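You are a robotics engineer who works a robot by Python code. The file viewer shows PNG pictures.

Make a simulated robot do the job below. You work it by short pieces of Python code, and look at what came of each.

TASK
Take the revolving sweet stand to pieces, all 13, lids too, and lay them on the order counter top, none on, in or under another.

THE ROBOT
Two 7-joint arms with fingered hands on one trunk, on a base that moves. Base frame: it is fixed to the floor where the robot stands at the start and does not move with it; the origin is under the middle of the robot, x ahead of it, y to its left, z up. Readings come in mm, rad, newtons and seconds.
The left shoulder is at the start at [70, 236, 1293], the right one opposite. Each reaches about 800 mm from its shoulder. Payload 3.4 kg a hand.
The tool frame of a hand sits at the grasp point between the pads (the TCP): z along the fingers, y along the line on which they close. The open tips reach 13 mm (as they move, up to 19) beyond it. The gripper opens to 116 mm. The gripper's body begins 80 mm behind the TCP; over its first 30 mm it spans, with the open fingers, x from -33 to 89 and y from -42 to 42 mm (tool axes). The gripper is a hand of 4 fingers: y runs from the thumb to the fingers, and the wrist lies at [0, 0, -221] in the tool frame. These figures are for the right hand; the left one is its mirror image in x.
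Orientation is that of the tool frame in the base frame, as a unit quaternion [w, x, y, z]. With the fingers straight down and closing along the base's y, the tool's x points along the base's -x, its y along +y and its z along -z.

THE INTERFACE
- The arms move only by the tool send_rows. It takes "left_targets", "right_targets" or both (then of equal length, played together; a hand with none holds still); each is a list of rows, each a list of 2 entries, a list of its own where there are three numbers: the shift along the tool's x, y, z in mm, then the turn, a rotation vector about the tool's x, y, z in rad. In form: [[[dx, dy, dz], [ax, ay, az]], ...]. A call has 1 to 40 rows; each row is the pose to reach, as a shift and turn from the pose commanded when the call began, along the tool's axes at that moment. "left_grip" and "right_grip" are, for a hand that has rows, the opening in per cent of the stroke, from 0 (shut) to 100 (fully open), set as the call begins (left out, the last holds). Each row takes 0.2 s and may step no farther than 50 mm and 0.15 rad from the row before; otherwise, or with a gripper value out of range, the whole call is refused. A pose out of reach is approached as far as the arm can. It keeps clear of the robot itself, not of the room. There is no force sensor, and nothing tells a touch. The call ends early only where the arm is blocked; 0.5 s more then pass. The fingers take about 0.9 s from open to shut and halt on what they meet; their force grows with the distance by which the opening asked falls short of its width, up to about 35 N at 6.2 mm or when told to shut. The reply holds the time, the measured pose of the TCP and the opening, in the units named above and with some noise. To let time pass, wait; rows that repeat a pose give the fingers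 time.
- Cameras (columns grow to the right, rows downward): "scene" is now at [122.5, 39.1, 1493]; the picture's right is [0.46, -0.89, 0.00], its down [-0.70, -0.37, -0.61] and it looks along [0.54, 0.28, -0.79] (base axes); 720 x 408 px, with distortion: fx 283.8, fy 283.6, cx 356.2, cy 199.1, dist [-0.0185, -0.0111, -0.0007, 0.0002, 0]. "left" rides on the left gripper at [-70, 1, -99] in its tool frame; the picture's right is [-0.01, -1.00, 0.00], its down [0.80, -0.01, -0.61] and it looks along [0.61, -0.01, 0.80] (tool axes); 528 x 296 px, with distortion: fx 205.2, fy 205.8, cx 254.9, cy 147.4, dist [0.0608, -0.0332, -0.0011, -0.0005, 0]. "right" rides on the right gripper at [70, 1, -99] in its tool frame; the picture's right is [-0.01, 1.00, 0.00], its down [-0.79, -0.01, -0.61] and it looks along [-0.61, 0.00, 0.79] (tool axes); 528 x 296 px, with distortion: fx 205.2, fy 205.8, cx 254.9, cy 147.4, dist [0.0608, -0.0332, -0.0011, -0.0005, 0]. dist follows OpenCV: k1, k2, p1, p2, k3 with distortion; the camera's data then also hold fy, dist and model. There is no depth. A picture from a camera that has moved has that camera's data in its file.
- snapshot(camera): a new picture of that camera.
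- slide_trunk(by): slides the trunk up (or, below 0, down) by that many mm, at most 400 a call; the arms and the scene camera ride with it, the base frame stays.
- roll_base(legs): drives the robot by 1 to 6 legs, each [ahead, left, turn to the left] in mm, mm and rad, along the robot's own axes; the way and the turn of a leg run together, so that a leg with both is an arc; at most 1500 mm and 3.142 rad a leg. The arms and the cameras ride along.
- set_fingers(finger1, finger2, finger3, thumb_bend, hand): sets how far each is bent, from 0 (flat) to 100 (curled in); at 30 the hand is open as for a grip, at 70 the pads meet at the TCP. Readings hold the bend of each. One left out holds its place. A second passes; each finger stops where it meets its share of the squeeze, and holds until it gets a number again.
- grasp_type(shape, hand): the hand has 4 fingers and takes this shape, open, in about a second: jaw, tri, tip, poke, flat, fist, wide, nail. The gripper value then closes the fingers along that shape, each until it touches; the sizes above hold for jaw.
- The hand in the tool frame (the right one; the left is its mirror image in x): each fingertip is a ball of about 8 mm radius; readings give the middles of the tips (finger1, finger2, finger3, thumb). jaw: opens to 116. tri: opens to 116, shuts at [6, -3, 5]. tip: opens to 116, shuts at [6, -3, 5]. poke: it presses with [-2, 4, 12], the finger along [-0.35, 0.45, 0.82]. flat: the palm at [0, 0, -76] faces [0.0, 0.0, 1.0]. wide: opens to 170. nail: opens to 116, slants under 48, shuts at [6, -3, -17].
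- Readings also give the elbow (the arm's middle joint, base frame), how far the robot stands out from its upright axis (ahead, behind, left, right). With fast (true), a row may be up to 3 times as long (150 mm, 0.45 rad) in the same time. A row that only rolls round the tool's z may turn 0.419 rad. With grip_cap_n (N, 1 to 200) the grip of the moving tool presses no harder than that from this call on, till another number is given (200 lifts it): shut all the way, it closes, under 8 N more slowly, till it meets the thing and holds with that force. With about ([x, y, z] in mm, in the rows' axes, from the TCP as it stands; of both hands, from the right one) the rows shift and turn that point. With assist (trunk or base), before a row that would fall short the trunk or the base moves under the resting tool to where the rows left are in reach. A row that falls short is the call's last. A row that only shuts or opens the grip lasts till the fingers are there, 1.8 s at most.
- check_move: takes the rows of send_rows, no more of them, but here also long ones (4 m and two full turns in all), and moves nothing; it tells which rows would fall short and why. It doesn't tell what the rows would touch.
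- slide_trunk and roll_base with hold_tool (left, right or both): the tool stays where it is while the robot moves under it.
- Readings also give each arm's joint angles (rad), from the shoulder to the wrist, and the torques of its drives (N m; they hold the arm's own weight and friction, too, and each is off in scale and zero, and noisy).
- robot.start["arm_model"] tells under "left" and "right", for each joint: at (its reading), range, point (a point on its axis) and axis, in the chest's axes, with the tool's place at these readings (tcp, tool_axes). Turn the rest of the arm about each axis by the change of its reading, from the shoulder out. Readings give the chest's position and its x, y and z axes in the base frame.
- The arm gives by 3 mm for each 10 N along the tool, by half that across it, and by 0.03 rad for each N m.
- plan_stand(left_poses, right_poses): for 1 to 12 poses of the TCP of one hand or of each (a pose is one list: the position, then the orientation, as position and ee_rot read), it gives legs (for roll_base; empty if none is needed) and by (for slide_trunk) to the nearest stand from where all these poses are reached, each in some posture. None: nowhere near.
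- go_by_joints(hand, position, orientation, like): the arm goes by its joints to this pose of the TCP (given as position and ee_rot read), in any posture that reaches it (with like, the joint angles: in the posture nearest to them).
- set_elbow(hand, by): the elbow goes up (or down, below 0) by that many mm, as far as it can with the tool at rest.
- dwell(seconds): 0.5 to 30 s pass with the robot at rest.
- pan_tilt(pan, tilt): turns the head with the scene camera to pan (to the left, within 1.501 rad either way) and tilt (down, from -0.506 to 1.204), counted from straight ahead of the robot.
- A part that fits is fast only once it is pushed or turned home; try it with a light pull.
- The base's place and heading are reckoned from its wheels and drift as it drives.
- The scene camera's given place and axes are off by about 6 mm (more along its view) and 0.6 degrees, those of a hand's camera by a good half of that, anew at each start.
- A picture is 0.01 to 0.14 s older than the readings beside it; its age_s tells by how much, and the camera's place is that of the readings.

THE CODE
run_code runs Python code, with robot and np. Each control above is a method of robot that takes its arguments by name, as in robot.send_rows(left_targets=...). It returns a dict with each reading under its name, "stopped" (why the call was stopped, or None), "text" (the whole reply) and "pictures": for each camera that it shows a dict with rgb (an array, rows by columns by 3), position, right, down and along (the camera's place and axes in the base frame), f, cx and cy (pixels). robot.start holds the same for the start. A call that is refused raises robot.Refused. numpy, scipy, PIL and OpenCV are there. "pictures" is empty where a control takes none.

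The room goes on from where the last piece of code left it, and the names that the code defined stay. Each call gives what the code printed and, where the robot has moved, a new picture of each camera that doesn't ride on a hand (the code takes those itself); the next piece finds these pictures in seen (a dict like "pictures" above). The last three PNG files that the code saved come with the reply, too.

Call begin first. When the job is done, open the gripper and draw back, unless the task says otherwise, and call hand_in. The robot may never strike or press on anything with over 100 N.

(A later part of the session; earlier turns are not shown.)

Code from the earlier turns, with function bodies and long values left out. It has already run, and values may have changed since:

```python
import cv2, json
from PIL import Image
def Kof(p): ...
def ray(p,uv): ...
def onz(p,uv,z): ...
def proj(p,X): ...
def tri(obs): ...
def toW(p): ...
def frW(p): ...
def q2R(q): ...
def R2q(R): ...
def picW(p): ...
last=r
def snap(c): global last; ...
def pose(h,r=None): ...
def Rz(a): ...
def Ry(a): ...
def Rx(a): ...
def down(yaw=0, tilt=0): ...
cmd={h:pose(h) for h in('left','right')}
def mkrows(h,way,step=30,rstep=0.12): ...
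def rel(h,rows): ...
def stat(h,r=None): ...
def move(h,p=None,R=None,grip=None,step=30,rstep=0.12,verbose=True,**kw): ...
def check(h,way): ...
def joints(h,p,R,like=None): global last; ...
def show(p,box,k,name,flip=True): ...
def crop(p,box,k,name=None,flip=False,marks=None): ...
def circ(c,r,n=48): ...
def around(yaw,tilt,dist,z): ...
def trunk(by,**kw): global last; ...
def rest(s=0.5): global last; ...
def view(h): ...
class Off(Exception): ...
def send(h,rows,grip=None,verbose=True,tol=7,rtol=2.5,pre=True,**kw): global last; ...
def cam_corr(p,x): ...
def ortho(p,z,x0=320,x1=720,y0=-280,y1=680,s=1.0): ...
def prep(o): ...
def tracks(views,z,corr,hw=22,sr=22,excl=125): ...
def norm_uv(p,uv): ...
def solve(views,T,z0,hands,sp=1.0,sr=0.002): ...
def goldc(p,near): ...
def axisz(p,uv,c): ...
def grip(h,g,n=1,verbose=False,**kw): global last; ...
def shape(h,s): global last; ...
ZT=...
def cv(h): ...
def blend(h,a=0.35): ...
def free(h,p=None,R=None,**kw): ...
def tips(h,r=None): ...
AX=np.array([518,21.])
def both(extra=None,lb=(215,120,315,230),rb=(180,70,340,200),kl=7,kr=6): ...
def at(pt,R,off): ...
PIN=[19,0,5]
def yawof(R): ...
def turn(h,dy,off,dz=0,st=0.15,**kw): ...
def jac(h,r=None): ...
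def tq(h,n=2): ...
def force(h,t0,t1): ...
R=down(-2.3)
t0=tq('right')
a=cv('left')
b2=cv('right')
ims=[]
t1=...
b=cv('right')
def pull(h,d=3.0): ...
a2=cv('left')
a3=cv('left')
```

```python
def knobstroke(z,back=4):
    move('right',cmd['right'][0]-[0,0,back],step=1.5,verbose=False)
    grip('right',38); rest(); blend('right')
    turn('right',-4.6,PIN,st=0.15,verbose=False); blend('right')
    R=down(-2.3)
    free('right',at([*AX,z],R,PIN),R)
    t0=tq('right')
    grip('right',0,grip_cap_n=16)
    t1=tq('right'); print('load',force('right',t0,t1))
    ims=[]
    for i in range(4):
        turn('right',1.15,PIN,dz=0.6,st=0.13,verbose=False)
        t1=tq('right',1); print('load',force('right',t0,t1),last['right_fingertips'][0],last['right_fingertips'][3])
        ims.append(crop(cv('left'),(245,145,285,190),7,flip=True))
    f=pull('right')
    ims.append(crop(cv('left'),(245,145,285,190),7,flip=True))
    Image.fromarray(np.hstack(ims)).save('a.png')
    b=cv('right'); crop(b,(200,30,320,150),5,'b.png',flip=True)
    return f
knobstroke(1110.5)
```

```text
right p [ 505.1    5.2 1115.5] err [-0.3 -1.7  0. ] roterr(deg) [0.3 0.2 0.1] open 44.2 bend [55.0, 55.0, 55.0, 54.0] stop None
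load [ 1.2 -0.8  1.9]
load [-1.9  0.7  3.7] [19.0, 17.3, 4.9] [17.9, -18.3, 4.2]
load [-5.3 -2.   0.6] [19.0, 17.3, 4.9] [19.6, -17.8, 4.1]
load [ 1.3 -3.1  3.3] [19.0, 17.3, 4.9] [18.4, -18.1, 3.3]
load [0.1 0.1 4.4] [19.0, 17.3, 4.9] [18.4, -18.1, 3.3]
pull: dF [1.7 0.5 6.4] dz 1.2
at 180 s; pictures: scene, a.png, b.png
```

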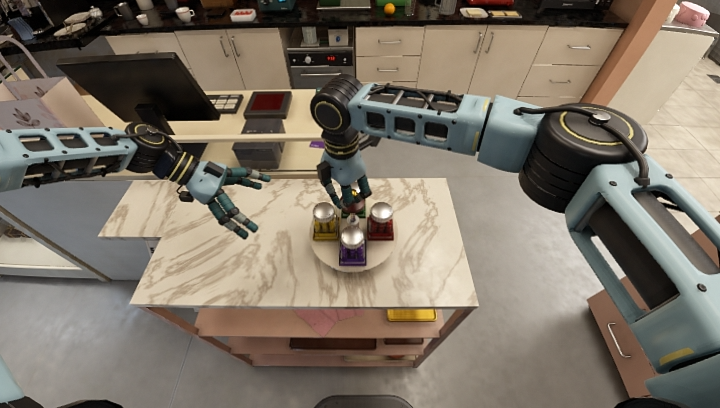

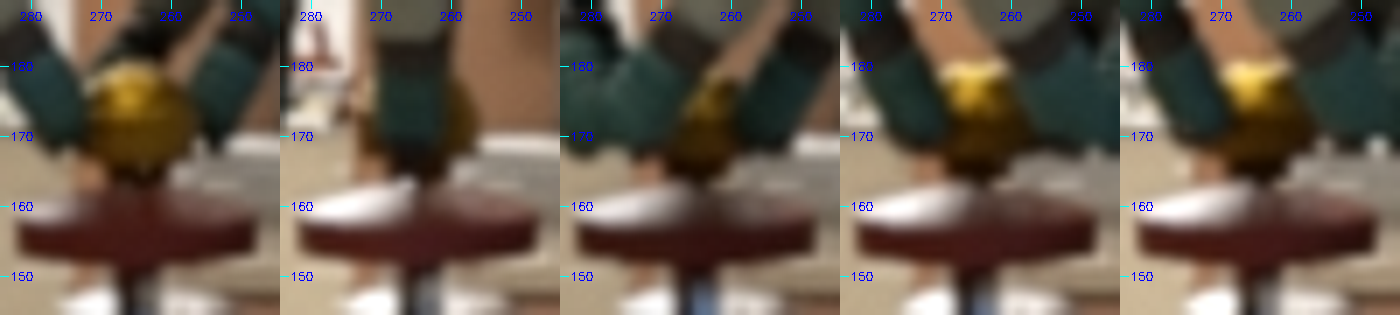

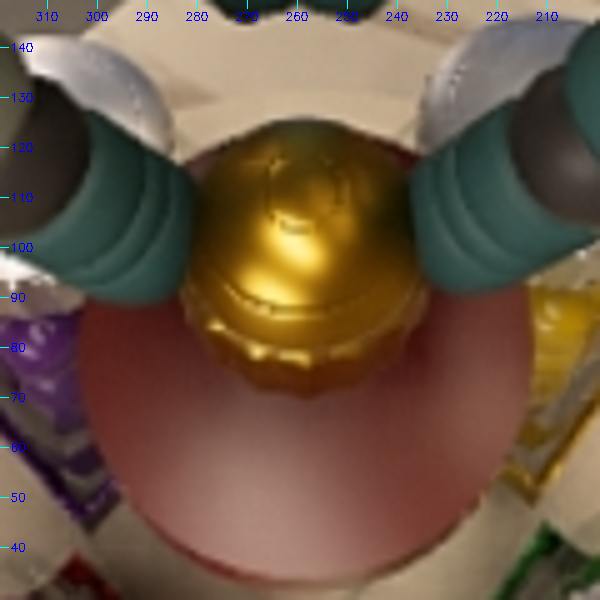

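```python
f=knobstroke(1111)
```

```text
right p [ 504.9    7.1 1115.5] err [-0.4  0.3 -0.5] roterr(deg) [-0.1 -0.1  0.2] open 43.5 bend [55.0, 55.0, 55.0, 55.0] stop None
load [-0.  -0.1 -0.1]
load [-1.7 -0.6  1. ] [18.6, 18.3, 4.4] [19.0, -18.1, 4.1]
load [-2.2 -1.4  0. ] [18.6, 18.3, 4.4] [19.0, -18.1, 4.1]
load [ 0.3 -3.3  1.9] [18.6, 18.3, 4.4] [18.3, -17.5, 3.4]
load [-0.8 -2.8  0.7] [19.0, 17.2, 4.0] [18.6, -18.8, 4.0]
pull: dF [3.8 2.2 6.4] dz 1.1
at 210 s; pictures: scene, a.png, b.png
```

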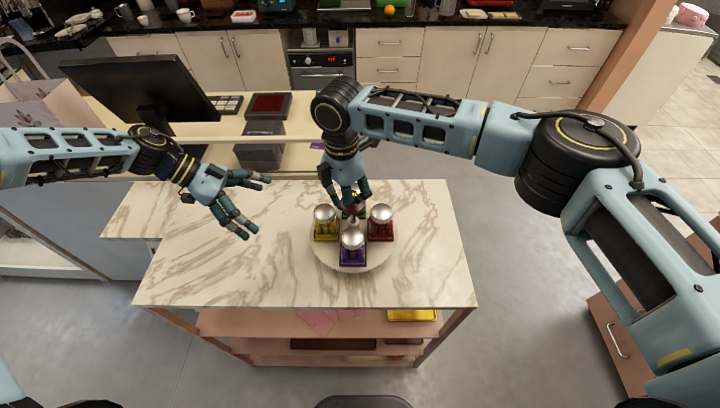

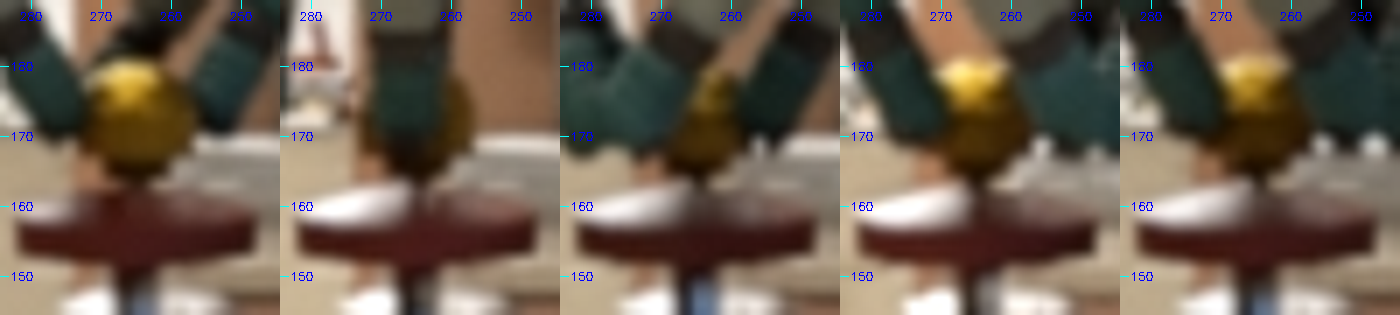

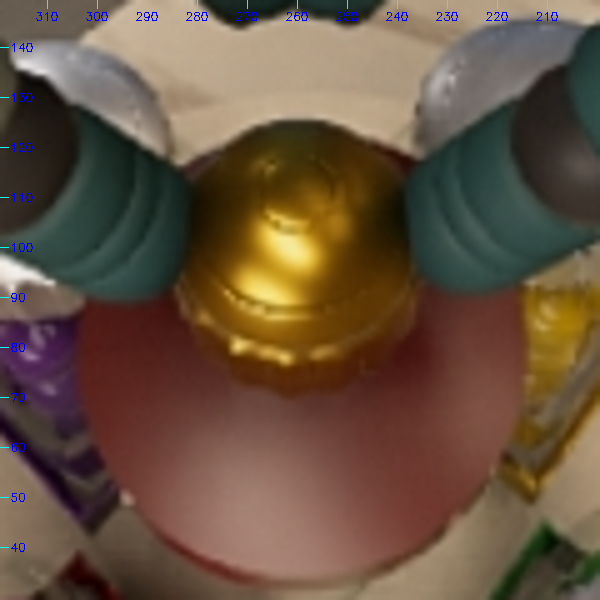

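```python
z=1111.6
for k in range(3):
    f=knobstroke(z); z+=0.7
    if f<4: print('free?');break
print(z,last['trunk travel left (down, up)'])
```

```text
right p [ 505.6    6.8 1117.5] err [ 0.2 -0.   0.9] roterr(deg) [-0.   0.  -0.2] open 44.0 bend [55.0, 55.0, 55.0, 55.0] stop None
load [ 0.4 -0.3 -0.5]
load [-0.2 -0.7  0.5] [19.1, 18.3, 3.5] [17.5, -18.6, 3.8]
load [-2.1 -2.4 -0.6] [19.1, 18.3, 3.5] [17.5, -18.6, 3.8]
load [-0.4 -4.2  2.2] [19.1, 18.3, 3.5] [17.5, -18.6, 3.8]
load [ 3.5 -0.6  2.9] [19.1, 18.3, 3.5] [17.5, -18.6, 3.8]
pull: dF [-0.8  0.1  3.8] dz 0.5
free?
1112.3 [-893.0, 47.0]
at 239 s; pictures: scene, a.png, b.png
```

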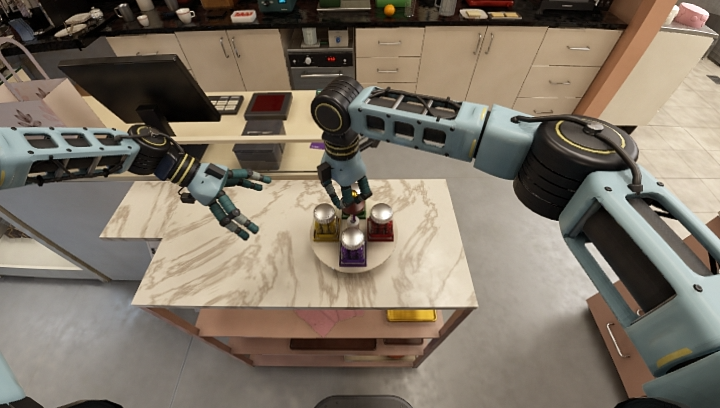

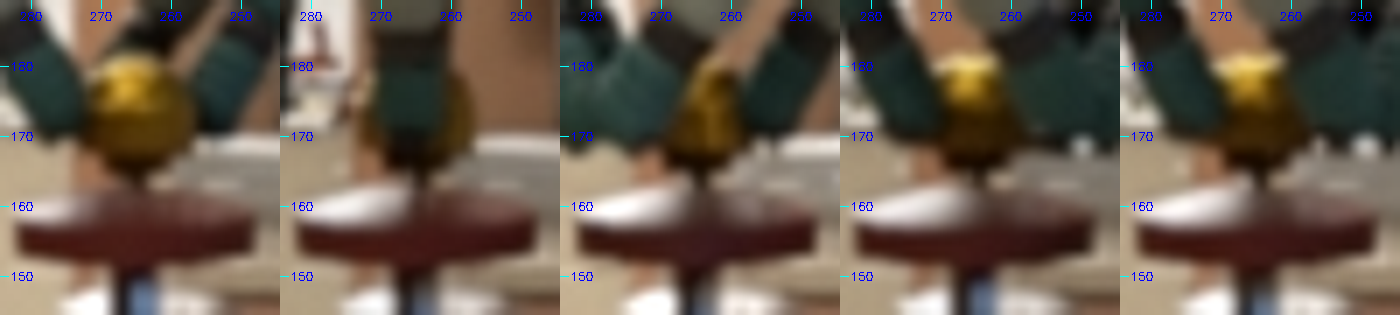

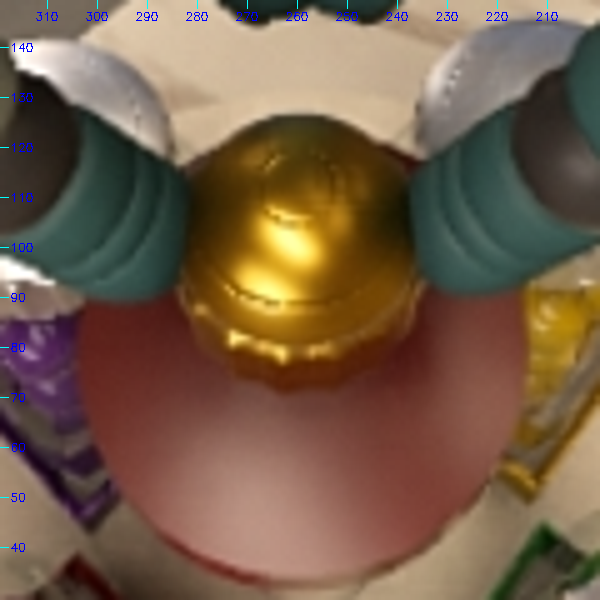

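```python
def pull(h,d=3.0):
    ta=tq(h); za=pose(h)[0][2]
    move(h,cmd[h][0]+[0,0,d],step=1,verbose=False)
    tb=tq(h); F=force(h,ta,tb); dz=pose(h)[0][2]-za; print('pull: dF',F,'dz',round(dz,1)); return F[2]-2*(dz-1.1)
for k in range(3):
    f=knobstroke(z); z+=0.7
    if f<2.5: print('free?');break
print(z,last['trunk travel left (down, up)'])
```

```text
right p [ 504.5    7.  1116.9] err [-0.8  0.1 -0.4] roterr(deg) [ 0.1 -0.1  0.1] open 44.3 bend [55.0, 55.0, 55.0, 55.0] stop None
load [ 0.6 -0.4  0.7]
load [-0.5  1.6  0.5] [19.1, 18.7, 4.0] [18.9, -18.5, 3.6]
load [-1.6  0.7  0.1] [19.3, 18.9, 3.6] [18.9, -18.5, 3.6]
load [ 0.2  0.6 -0.3] [18.9, 19.0, 4.0] [18.9, -18.5, 3.6]
load [-1.1 -0.2  0.2] [19.2, 17.9, 3.2] [18.9, -18.5, 3.6]
pull: dF [ 1.5 -0.5  0.4] dz 3.0
free?
1113.0 [-881.0, 59.0]
at 270 s; pictures: scene, a.png, b.png
```

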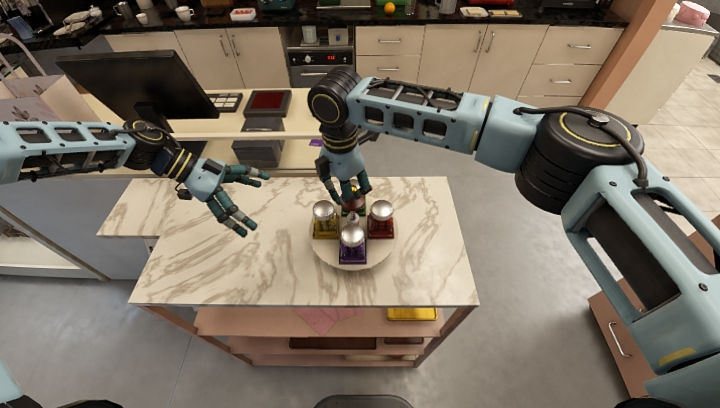

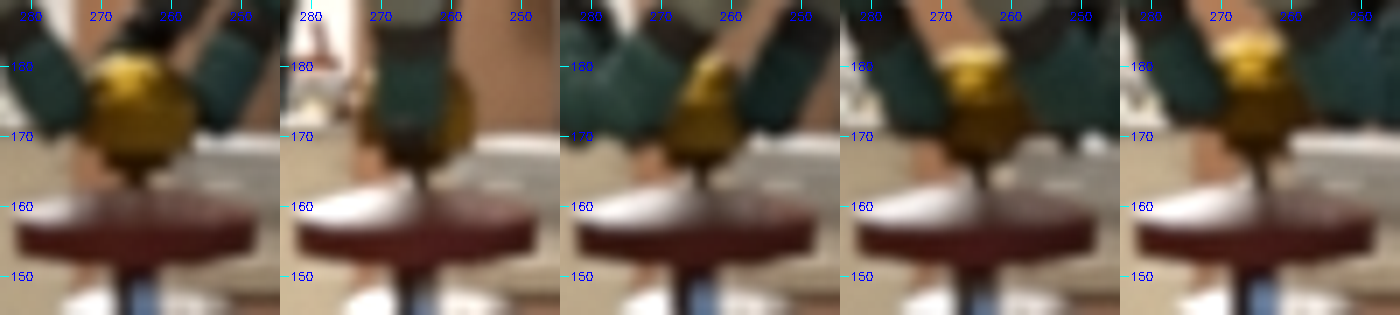

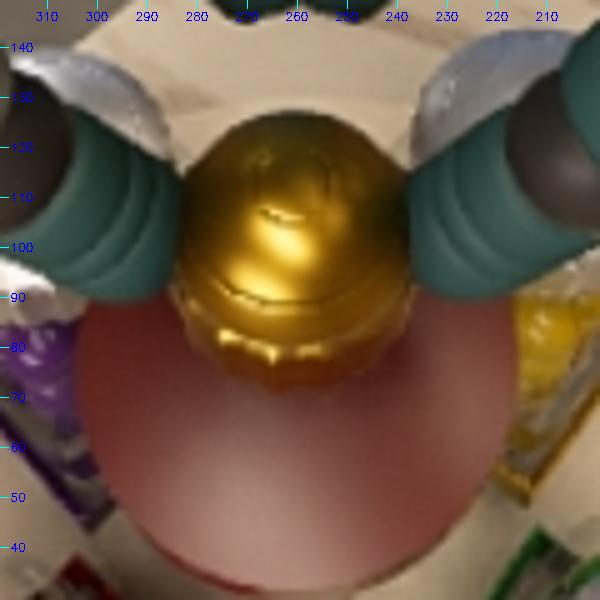

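```python
t0=tq('right'); ims=[]
for d in(6,10,14):
    move('right',cmd['right'][0]+[0,0,d],step=3)
    print(force('right',t0,tq('right',1)),last['right_fingertips'])
    a=cv('left'); ims.append(crop(a,(240,145,290,215),8,flip=True))
Image.fromarray(np.hstack(ims)).save('a.png')
b=cv('right'); crop(b,(200,10,320,150),5,'b.png',flip=True);
```

```text
right p [ 505.4   36.4 1127.6] err [ 0.4  1.1 -1. ] roterr(deg) [-0.   0.2  0.1] open 14.3 bend [63.0, 72.0, 71.0, 63.0] stop None
[ 0.2  0.2 -0. ] [[19.2, 17.9, 3.2], [-19.1, 5.8, 3.8], [-19.6, -5.2, 4.4], [18.9, -18.5, 3.6]]
right p [ 504.2   34.  1138.4] err [-0.8 -1.2 -0.2] roterr(deg) [-0.   0.2  0.1] open 14.3 bend [63.0, 72.0, 71.0, 63.0] stop None
[-0.   0.1  0.1] [[19.2, 17.9, 3.2], [-19.1, 5.8, 3.8], [-19.6, -5.2, 4.4], [18.9, -18.5, 3.6]]
right p [ 504.    35.7 1152.6] err [-1.   0.5  0. ] roterr(deg) [-0.   0.2  0.1] open 14.3 bend [63.0, 72.0, 71.0, 63.0] stop None
[-0.   0.2 -0.7] [[19.2, 17.9, 3.2], [-19.1, 5.8, 3.8], [-19.6, -5.2, 4.4], [18.9, -18.5, 3.6]]
at 277 s; pictures: scene, a.png, b.png
```

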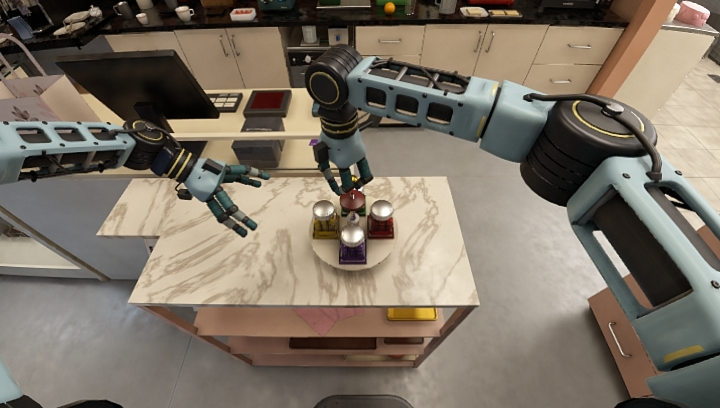

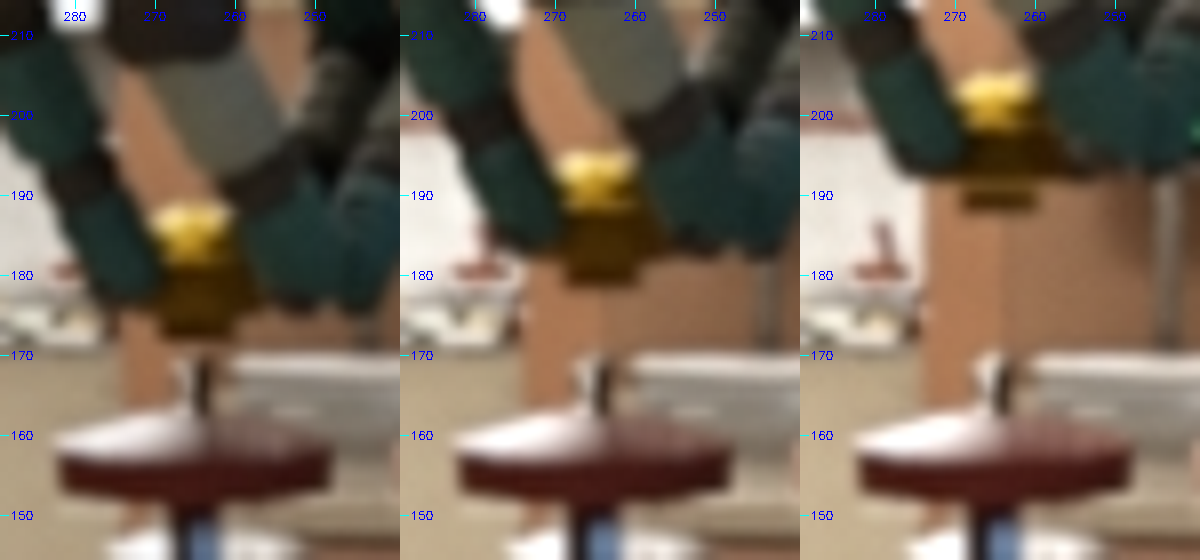

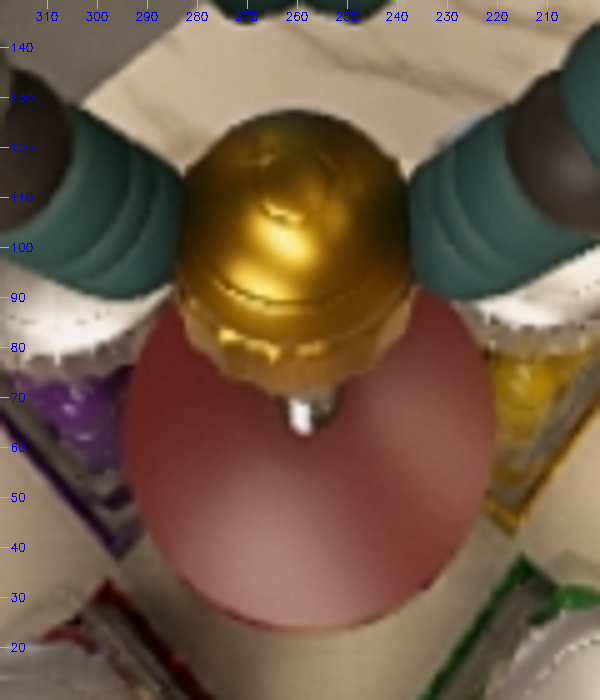

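```python
print('knob bottom',axisz(a,(264.5,188),AX),'top',axisz(a,(264.5,205.3),AX),'tcp',pose('right')[0],'stud',axisz(a,(264.5,169.3),AX))
def omap(p,z=None,name='a.png',marks=(),k=1.4):
    o=ortho(p,ZT if z is None else z,x0=300,x1=760,y0=-300,y1=720,s=1/k).copy()
    for X in range(300,761,50): cv2.line(o,(0,int((760-X)*k)),(10,int((760-X)*k)),(255,0,0),1); cv2.putText(o,str(X),(12,int((760-X)*k)+4),0,.4,(0,0,255),1)
    for Y in range(-300,721,50): cv2.line(o,(int((720-Y)*k),0),(int((720-Y)*k),10),(255,0,0),1); cv2.putText(o,str(Y),(int((720-Y)*k)-12,22),0,.4,(0,0,255),1)
    for X,Y,r in marks: cv2.circle(o,(int((720-Y)*k),int((760-X)*k)),int(r*k),(0,160,0),1)
    Image.fromarray(o).save(name)
omap(cv('scene'),marks=[(518,21,80),(518,21,112)])
```

```text
knob bottom (np.float64(1136.2), 1.0) top (np.float64(1162.1), 1.1) tcp [ 503.9   35.8 1152.5] stud (np.float64(1107.3), 1.0)
at 277 s; pictures: a.png
```

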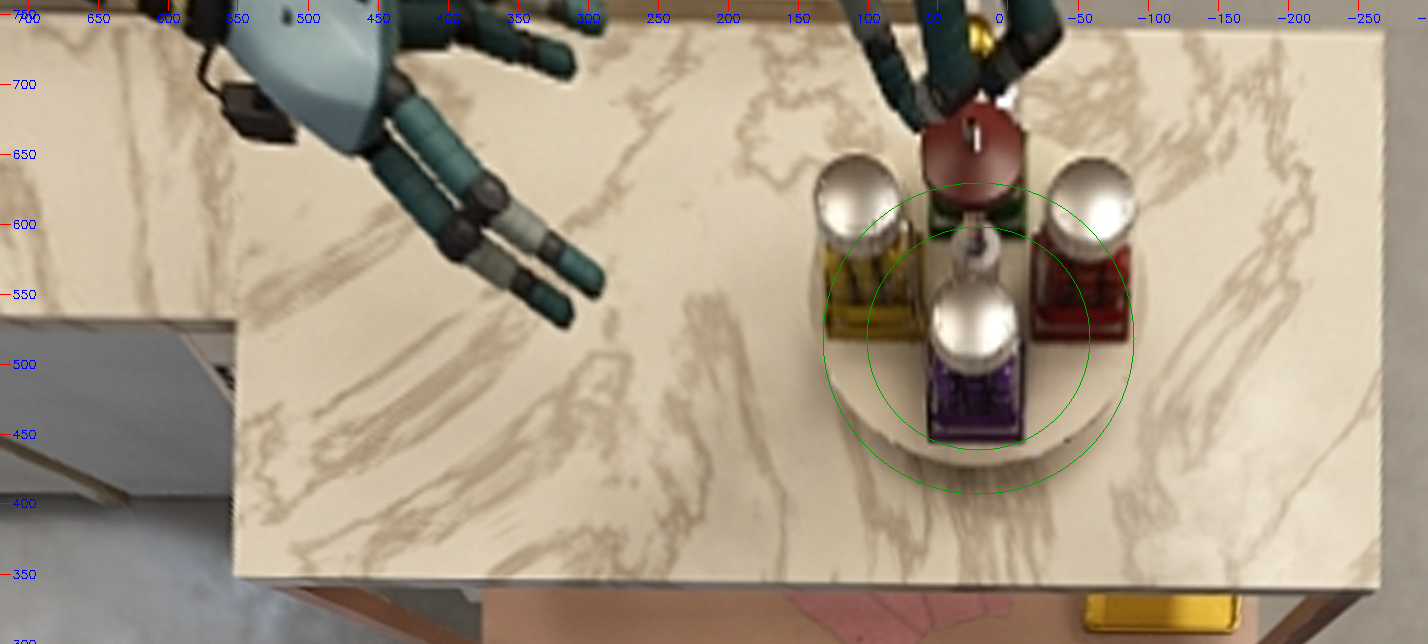

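```python
free('right',cmd['right'][0]+[0,0,20])
free('right',[520,-170,1170],down(0.8))
def roll(legs,**kw):
    global last
    last=robot.roll_base(legs=legs,**kw); print(last['stopped'],last['robot x, y, heading']); rest()
    for h in cmd: cmd[h]=pose(h)
roll([[50,0,0]])
trunk(-50); rest()
for h in cmd: cmd[h]=pose(h)
R=down(0.8)
check('right',[(at([605,-130,1100],R,PIN),R),(at([605,-130,934],R,PIN),R)])
check('right',[([400,-210,1100],down(1.57)),([400,-210,935],down(1.57))])
print(last['right_fingertips'])
```

```text
right p [ 504.7   33.9 1171.6] err [-0.3 -1.3 -1. ] roterr(deg) [-0.   0.2  0.1] open 14.3 bend [63.0, 72.0, 71.0, 63.0] stop None
right p [ 518.6 -170.2 1170.1] err [-1.4 -0.2  0.1] roterr(deg) [0.1 0.1 0.1] open 14.3 bend [63.0, 72.0, 71.0, 63.0] stop None
None [35.1, 275.5, 0.122]
None [-838.0, 102.0] [ 551.   229.6 1052.3] [ 568.4 -169.3 1122.6]
every row is in reach
right fingertips at the last pose, as now bent (base frame): [[587.0, 223.0, 934.0], [620.0, 246.0, 934.0], [628.0, 240.0, 934.0], [616.0, 202.0, 934.0]]
every row is in reach
right fingertips at the last pose, as now bent (base frame): [[392.0, 87.0, 929.0], [400.0, 127.0, 929.0], [410.0, 128.0, 929.0], [428.0, 92.0, 930.0]]
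[[19.2, 17.9, 3.2], [-19.1, 5.8, 3.8], [-19.6, -5.2, 4.4], [18.9, -18.5, 3.6]]
at 286 s; pictures: scene
```

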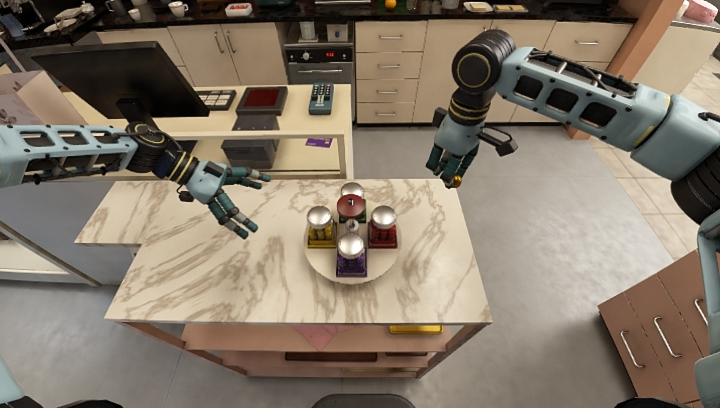

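```python
def touch(h,zmin,st=1.0,thr=2.5,verbose=True):
    t0=tq(h); log=[]
    while cmd[h][0][2]>zmin:
        move(h,cmd[h][0]-[0,0,st],verbose=False,pre=False)
        F=force(h,t0,tq(h,1)); log.append((round(float(cmd[h][0][2]),1),round(float(pose(h)[0][2]),1),round(float(F[2]),1)))
        if F[2]<-thr: break
    if verbose: print(log)
    return F[2]<-thr
R=down(1.57)
free('right',at([645,-145,1050],R,PIN),R)
free('right',at([645,-145,965],R,PIN),R)
free('right',at([645,-145,941],R,PIN),R,step=8)
touch('right',933)
b=cv('right'); crop(b,(160,10,360,190),5,'b.png',flip=True); print(last['right_fingertips'])
```

```text
right p [ 646.6 -125.9 1055.1] err [1.6 0.1 0.1] roterr(deg) [ 0.1 -0.1 -0.1] open 14.3 bend [63.0, 72.0, 71.0, 63.0] stop None
right p [ 643.3 -124.6  970. ] err [-1.7  1.4  0. ] roterr(deg) [ 0.2 -0.2 -0.1] open 14.3 bend [63.0, 72.0, 71.0, 63.0] stop None
right p [ 645.3 -127.1  946.5] err [ 0.3 -1.1  0.5] roterr(deg) [-0.1  0.1  0.1] open 14.3 bend [63.0, 72.0, 71.0, 63.0] stop None
[(945.2, 944.7, -0.1), (944.2, 943.3, 0.3), (943.2, 942.3, -0.2), (942.2, 939.4, -0.6), (941.2, 940.1, -1.8), (940.2, 939.7, -3.4)]
[[19.2, 17.9, 3.2], [-19.1, 5.8, 3.8], [-19.6, -5.2, 4.4], [19.5, -18.1, 3.9]]
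at 301 s; pictures: scene, b.png
```

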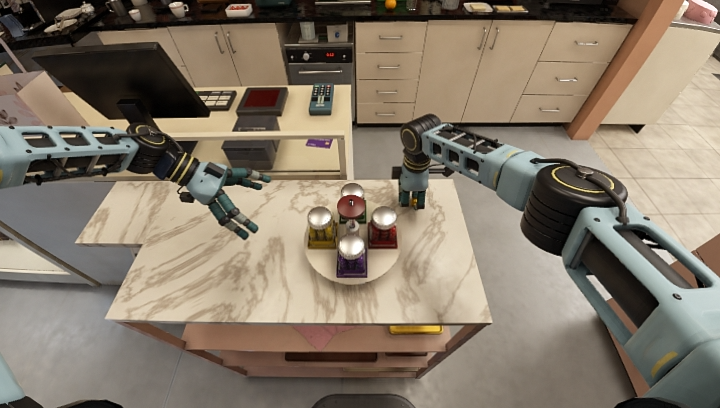

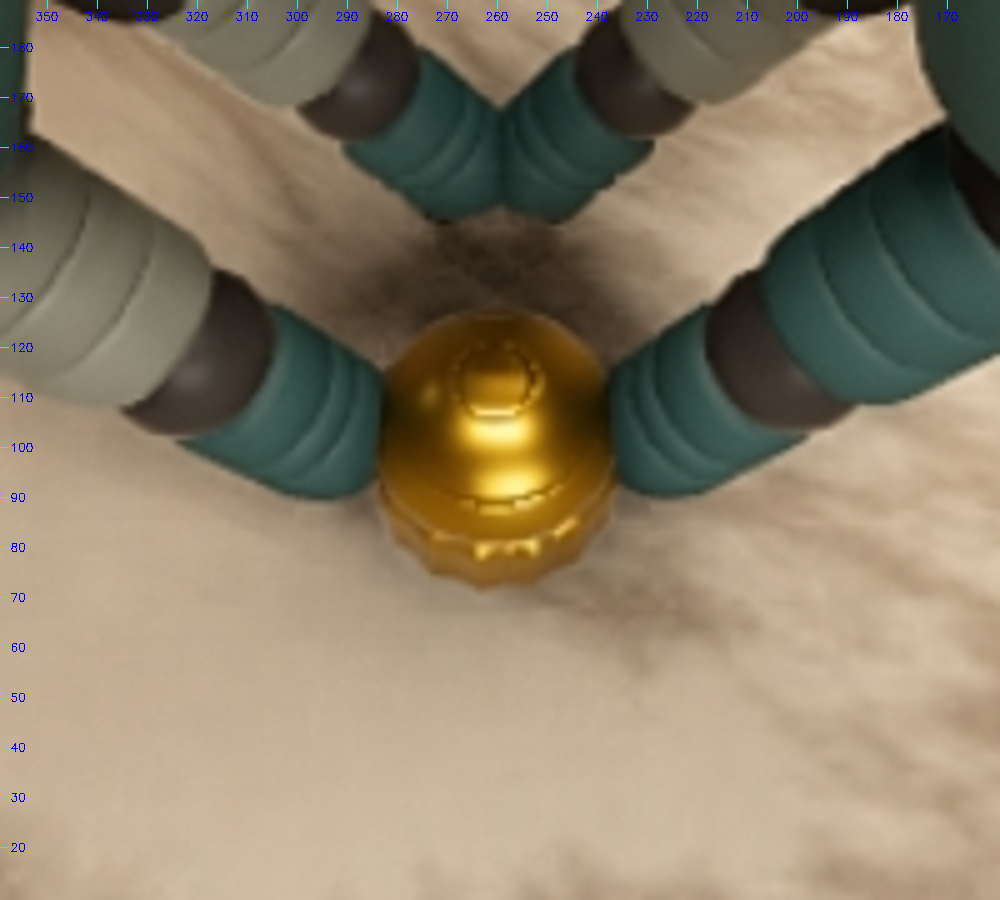

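```python
move('right',cmd['right'][0]+[0,0,0.8],verbose=False)
grip('right',0,grip_cap_n=4); grip('right',38); rest()
b=cv('right')
free('right',cmd['right'][0]+[0,0,50],step=10); rest()
b2=cv('right')
Image.fromarray(np.hstack([crop(x,(200,10,320,150),4,flip=True) for x in(b,b2)])).save('b.png')
free('right',cmd['right'][0]+[0,0,170])
free('right',[*AX,1160],down(0),grip=62)
rest(); b=cv('right'); crop(b,(180,20,340,180),6,'a.png',flip=True,marks=np.vstack([circ([*AX,1091],27,24),[[*AX,1107]]]));
```

```text
right p [ 646.3 -126.   988.7] err [ 1.1  0.4 -2.3] roterr(deg) [-0.2  0.1  0.1] open 44.0 bend [55.0, 55.0, 55.0, 55.0] stop None
right p [ 644.8 -126.2 1161. ] err [-0.7  0.   0.8] roterr(deg) [-0.1 -0.   0. ] open 44.0 bend [55.0, 55.0, 55.0, 55.0] stop None
right p [ 516.8   21.  1159. ] err [-1.2 -0.  -1. ] roterr(deg) [-0.  -0.2 -0.2] open 72.1 bend [46.0, 46.0, 45.0, 45.0] stop None
at 311 s; pictures: scene, b.png, a.png
```

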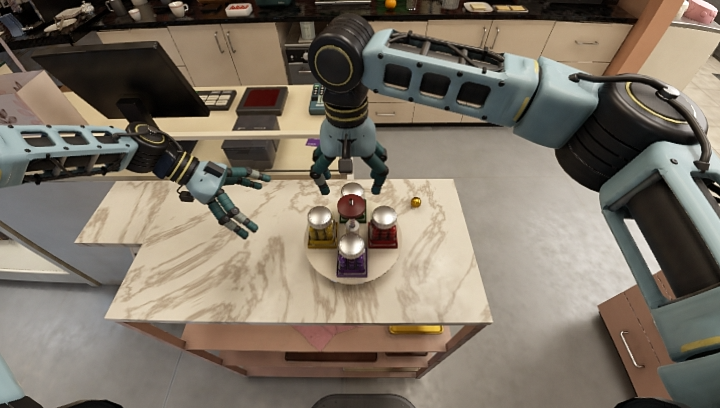

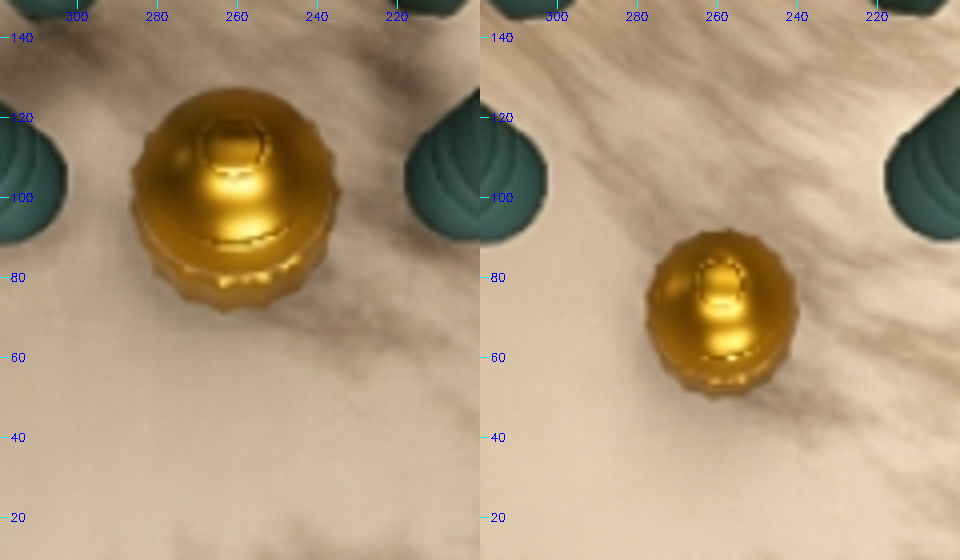

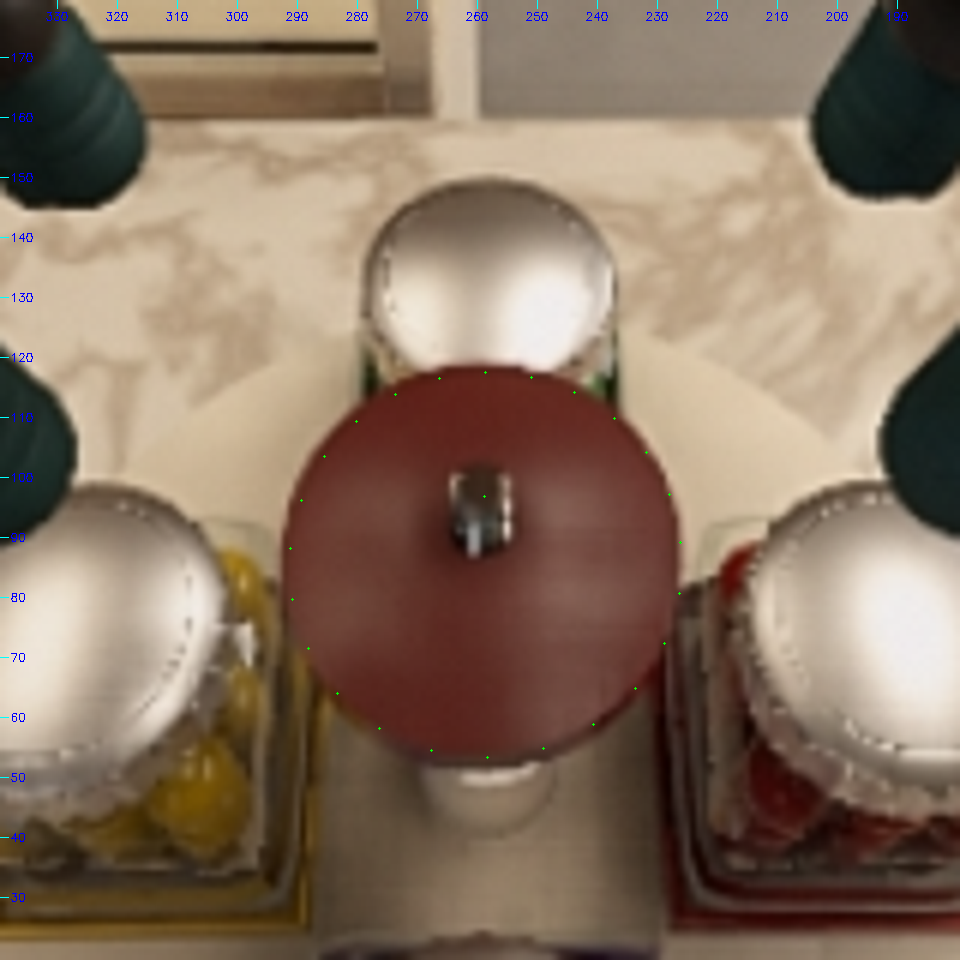

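```python
AX=np.array([518.2,21.4])
free('right',[*AX,1115],down(0))
free('right',[*AX,1091.5],down(0),step=8)
t0=tq('right')
grip('right',0,verbose=True,grip_cap_n=12)
t1=tq('right'); print(force('right',t0,t1),last['right_fingertips'])
f=pull('right')
a=cv('left'); crop(a,(240,130,360,230),7,'a.png',flip=True,marks=tips('right'))
b=cv('right'); crop(b,(170,60,350,200),5,'b.png',flip=True);
```

```text
right p [ 517.3   21.6 1115.3] err [-0.9  0.2  0.3] roterr(deg) [-0.1 -0.2 -0.2] open 72.1 bend [46.0, 46.0, 45.0, 45.0] stop None
right p [ 518.2   21.1 1089.7] err [ 0.  -0.3 -1.8] roterr(deg) [-0.2 -0.1  0.3] open 72.1 bend [46.0, 46.0, 45.0, 45.0] stop None
0 38.5 [59.0, 57.0, 61.0, 56.0] [[19.2, 24.2, 3.9], [-19.4, 27.0, 4.8], [-18.9, -21.6, 2.3], [18.4, -27.1, 3.8]]
[0.2 0.1 0.1] [[19.2, 24.2, 3.9], [-20.1, 27.4, 3.8], [-18.9, -21.6, 2.3], [18.4, -28.4, 4.2]]
pull: dF [-0.6  0.1 -0. ] dz 2.4
at 320 s; pictures: scene, a.png, b.png
```

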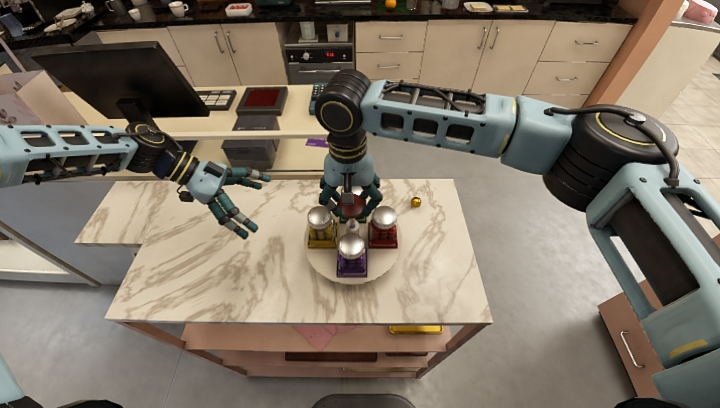

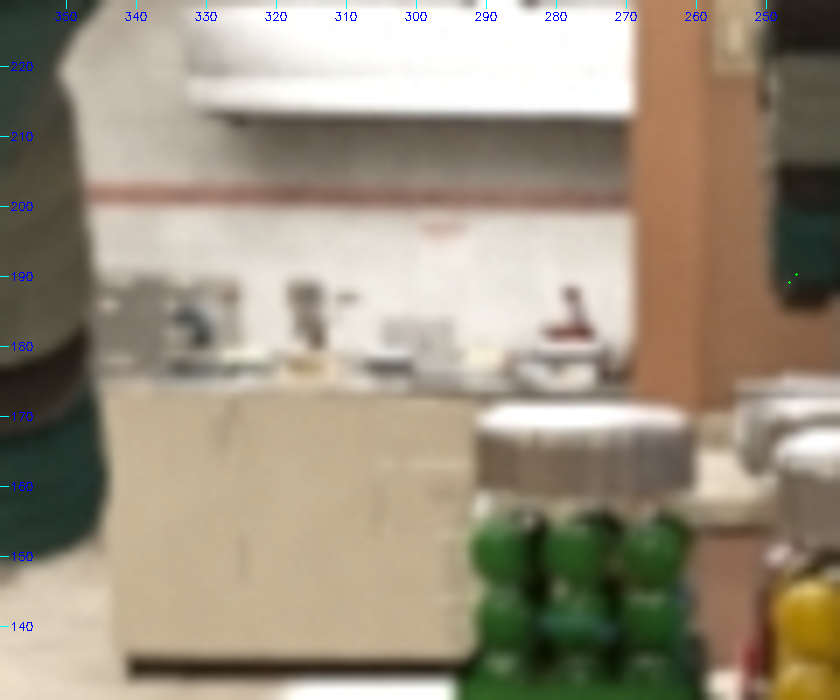

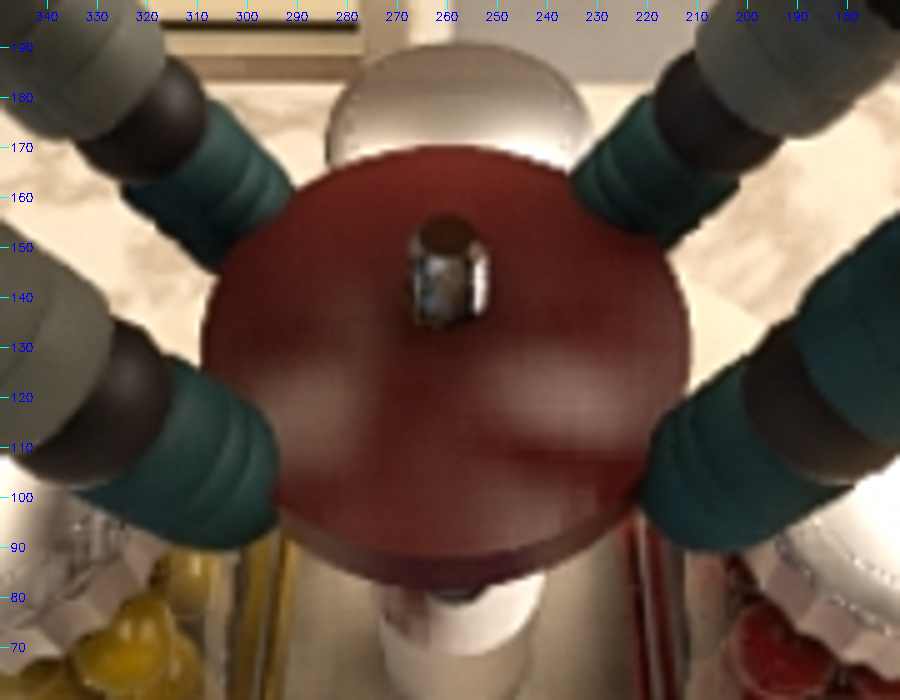

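```python
def zoom(p,X,hw=40,hh=None,k=6,name=None,marks=None,flip=None):
    u,v=proj(p,X)[0]; hh=hh or hw
    H,W=p['rgb'].shape[:2]; u=int(np.clip(u,hw,W-hw)); v=int(np.clip(v,hh,H-hh))
    return crop(p,(u-hw,v-hh,u+hw,v+hh),k,name,flip=(p['hand']!='scene') if flip is None else flip,marks=marks)
ims=[]
for d in(6,10,10):
    move('right',cmd['right'][0]+[0,0,d],step=3)
    print(force('right',t0,tq('right',1)),last['right_fingertips'])
    a=cv('left'); ims.append(zoom(a,[*AX,1095],30,40,7))
Image.fromarray(np.hstack(ims)).save('a.png')
b=cv('right'); crop(b,(170,40,350,200),5,'b.png',flip=True);
```

```text
right p [ 518.1   21.3 1098.3] err [-0.1  0.  -1.6] roterr(deg) [-0.3 -0.1  0.2] open 38.8 bend [59.0, 57.0, 60.0, 56.0] stop None
[-1.9  0.5  0.8] [[19.2, 24.2, 3.9], [-20.1, 27.4, 3.8], [-19.4, -22.3, 4.0], [18.4, -28.4, 4.2]]
right p [ 517.9   22.8 1109.1] err [-0.3  1.5 -0.8] roterr(deg) [-0.2 -0.1  0.2] open 37.8 bend [59.0, 57.0, 60.0, 56.0] stop None
[-1.6  0.8  1.2] [[19.2, 24.2, 3.9], [-20.1, 27.4, 3.8], [-19.4, -22.3, 4.0], [18.0, -27.7, 4.1]]
right p [ 519.4   20.3 1121.2] err [ 1.2 -1.   1.3] roterr(deg) [-0.2 -0.1  0.2] open 38.4 bend [60.0, 57.0, 61.0, 55.0] stop None
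[0.2 0.  0.5] [[18.9, 22.8, 4.2], [-18.8, 25.8, 3.5], [-19.4, -21.9, 3.5], [18.7, -27.6, 4.3]]
at 326 s; pictures: scene, a.png, b.png
```

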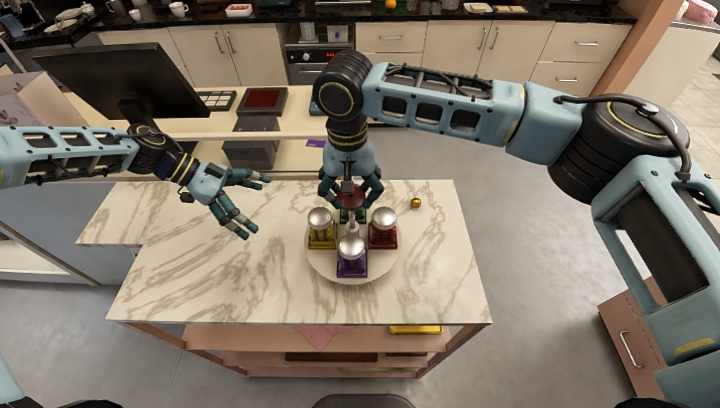

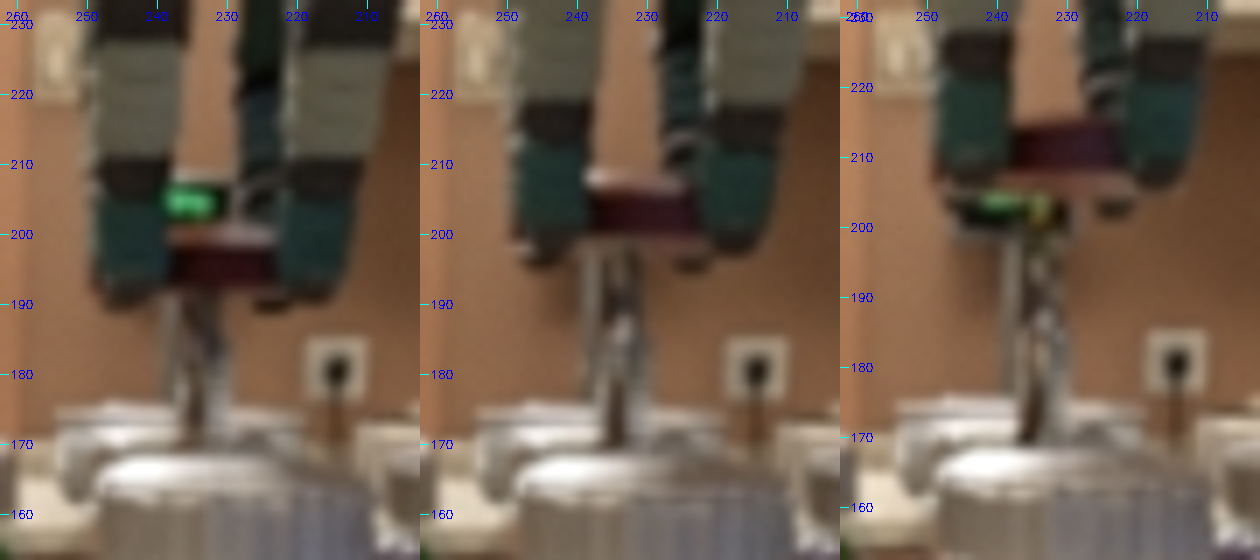

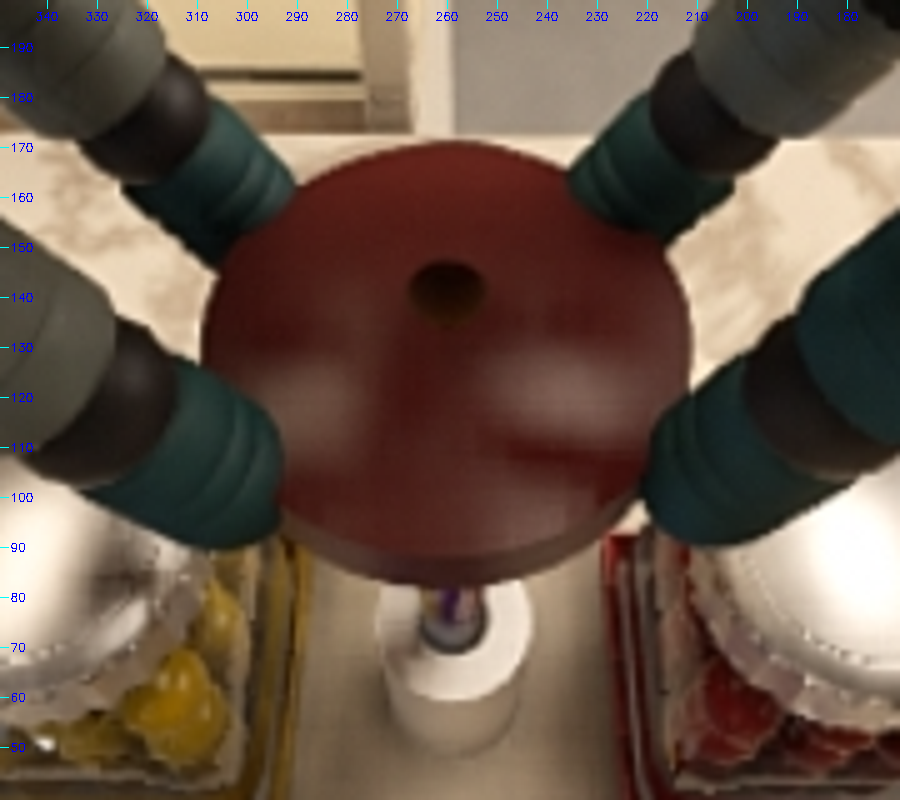

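```python
free('right',cmd['right'][0]+[0,0,35])
free('right',[600,-190,1150],down(1.57))
free('right',[630,-215,970],down(1.57))
free('right',[630,-215,941],down(1.57),step=8)
touch('right',929)
b=cv('right'); crop(b,(170,40,350,200),5,'b.png',flip=True); print(last['right_fingertips'])
```

```text
right p [ 518.6   23.7 1156.3] err [0.4 2.4 1.4] roterr(deg) [-0.1  0.   0.2] open 38.3 bend [60.0, 58.0, 61.0, 56.0] stop None
right p [ 601.3 -190.1 1149.3] err [ 1.3 -0.1 -0.7] roterr(deg) [ 0.   0.2 -0.3] open 38.3 bend [60.0, 58.0, 61.0, 56.0] stop None
right p [ 630.9 -216.   968.5] err [ 0.9 -1.  -1.5] roterr(deg) [0.1 0.2 0.3] open 38.8 bend [60.0, 58.0, 61.0, 55.0] stop None
right p [ 630.3 -214.9  938.6] err [ 0.3  0.1 -2.4] roterr(deg) [0.2 0.2 0.2] open 38.7 bend [59.0, 57.0, 60.0, 56.0] stop None
[(939.2, 939.6, 0.3), (938.2, 937.6, -0.2), (937.2, 937.3, 0.1), (936.2, 937.3, 0.1), (935.2, 935.3, 0.7), (934.2, 934.2, 0.1), (933.2, 932.9, -2.2), (932.2, 932.8, -5.5)]
[[19.3, 24.2, 4.3], [-18.8, 26.0, 3.8], [-19.6, -21.8, 3.6], [18.5, -28.3, 3.6]]
at 348 s; pictures: scene, b.png
```

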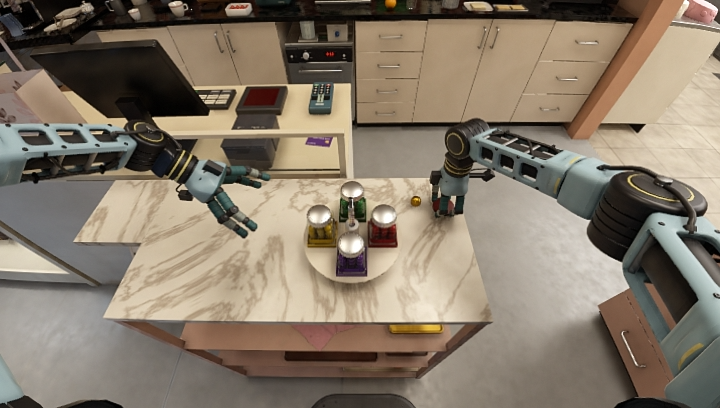

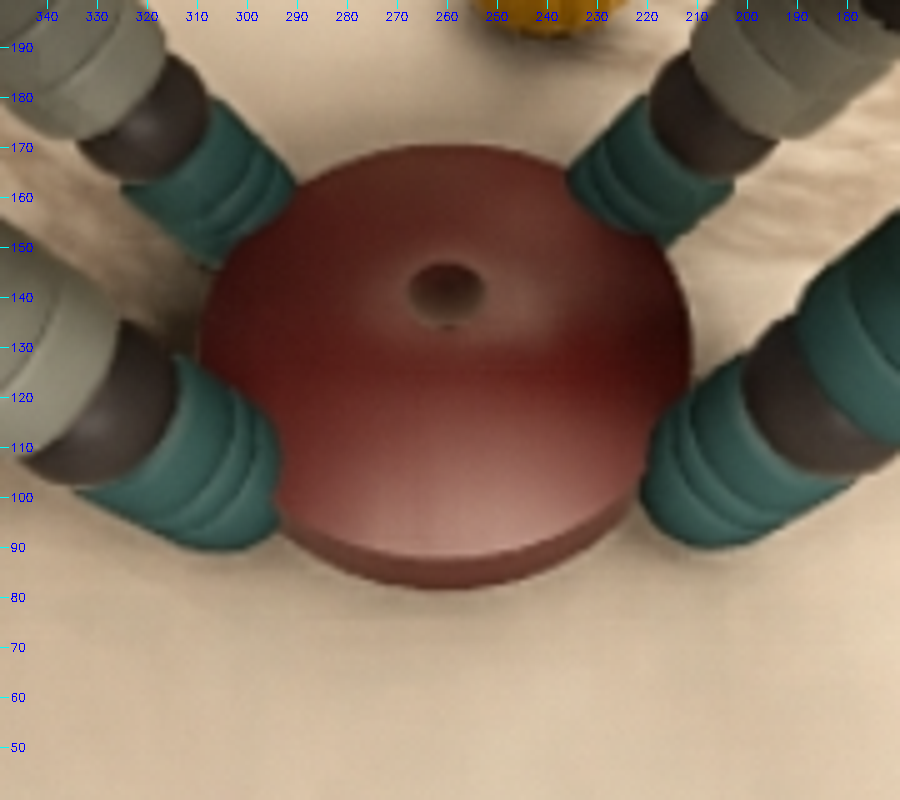

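```python
move('right',cmd['right'][0]+[0,0,2.0],verbose=False)
grip('right',0,grip_cap_n=2); rest(); grip('right',45); rest(); 
move('right',cmd['right'][0]+[0,0,1.5],verbose=False); grip('right',55)
b=cv('right')
free('right',cmd['right'][0]+[0,0,50],step=10); rest()
b2=cv('right')
Image.fromarray(np.hstack([crop(x,(180,30,340,200),4,flip=True) for x in(b,b2)])).save('b.png')
free('right',cmd['right'][0]+[0,0,170])
free('right',[518,-100,1160],down(1.57),grip=42)
rest(); b=cv('right'); a=cv('left')
crop(b,(150,0,370,200),4,'c.png',flip=True)
zoom(a,[518,-60,1200],110,90,4,'a.png',marks=tips('right'));
```

```text
right p [ 630.1 -215.   985.4] err [ 0.  -0.  -0.3] roterr(deg) [-0.1 -0.1  0. ] open 63.2 bend [48.0, 48.0, 48.0, 48.0] stop None
right p [ 626.7 -218.2 1156.7] err [-3.4 -3.2  1.1] roterr(deg) [0. 0. 0.] open 63.4 bend [48.0, 48.0, 48.0, 48.0] stop None
right p [ 517.2 -100.5 1157.9] err [-0.8 -0.5 -2.1] roterr(deg) [-0.   0.   0.1] open 48.1 bend [54.0, 53.0, 53.0, 53.0] stop None
at 359 s; pictures: scene, b.png, c.png, a.png
```

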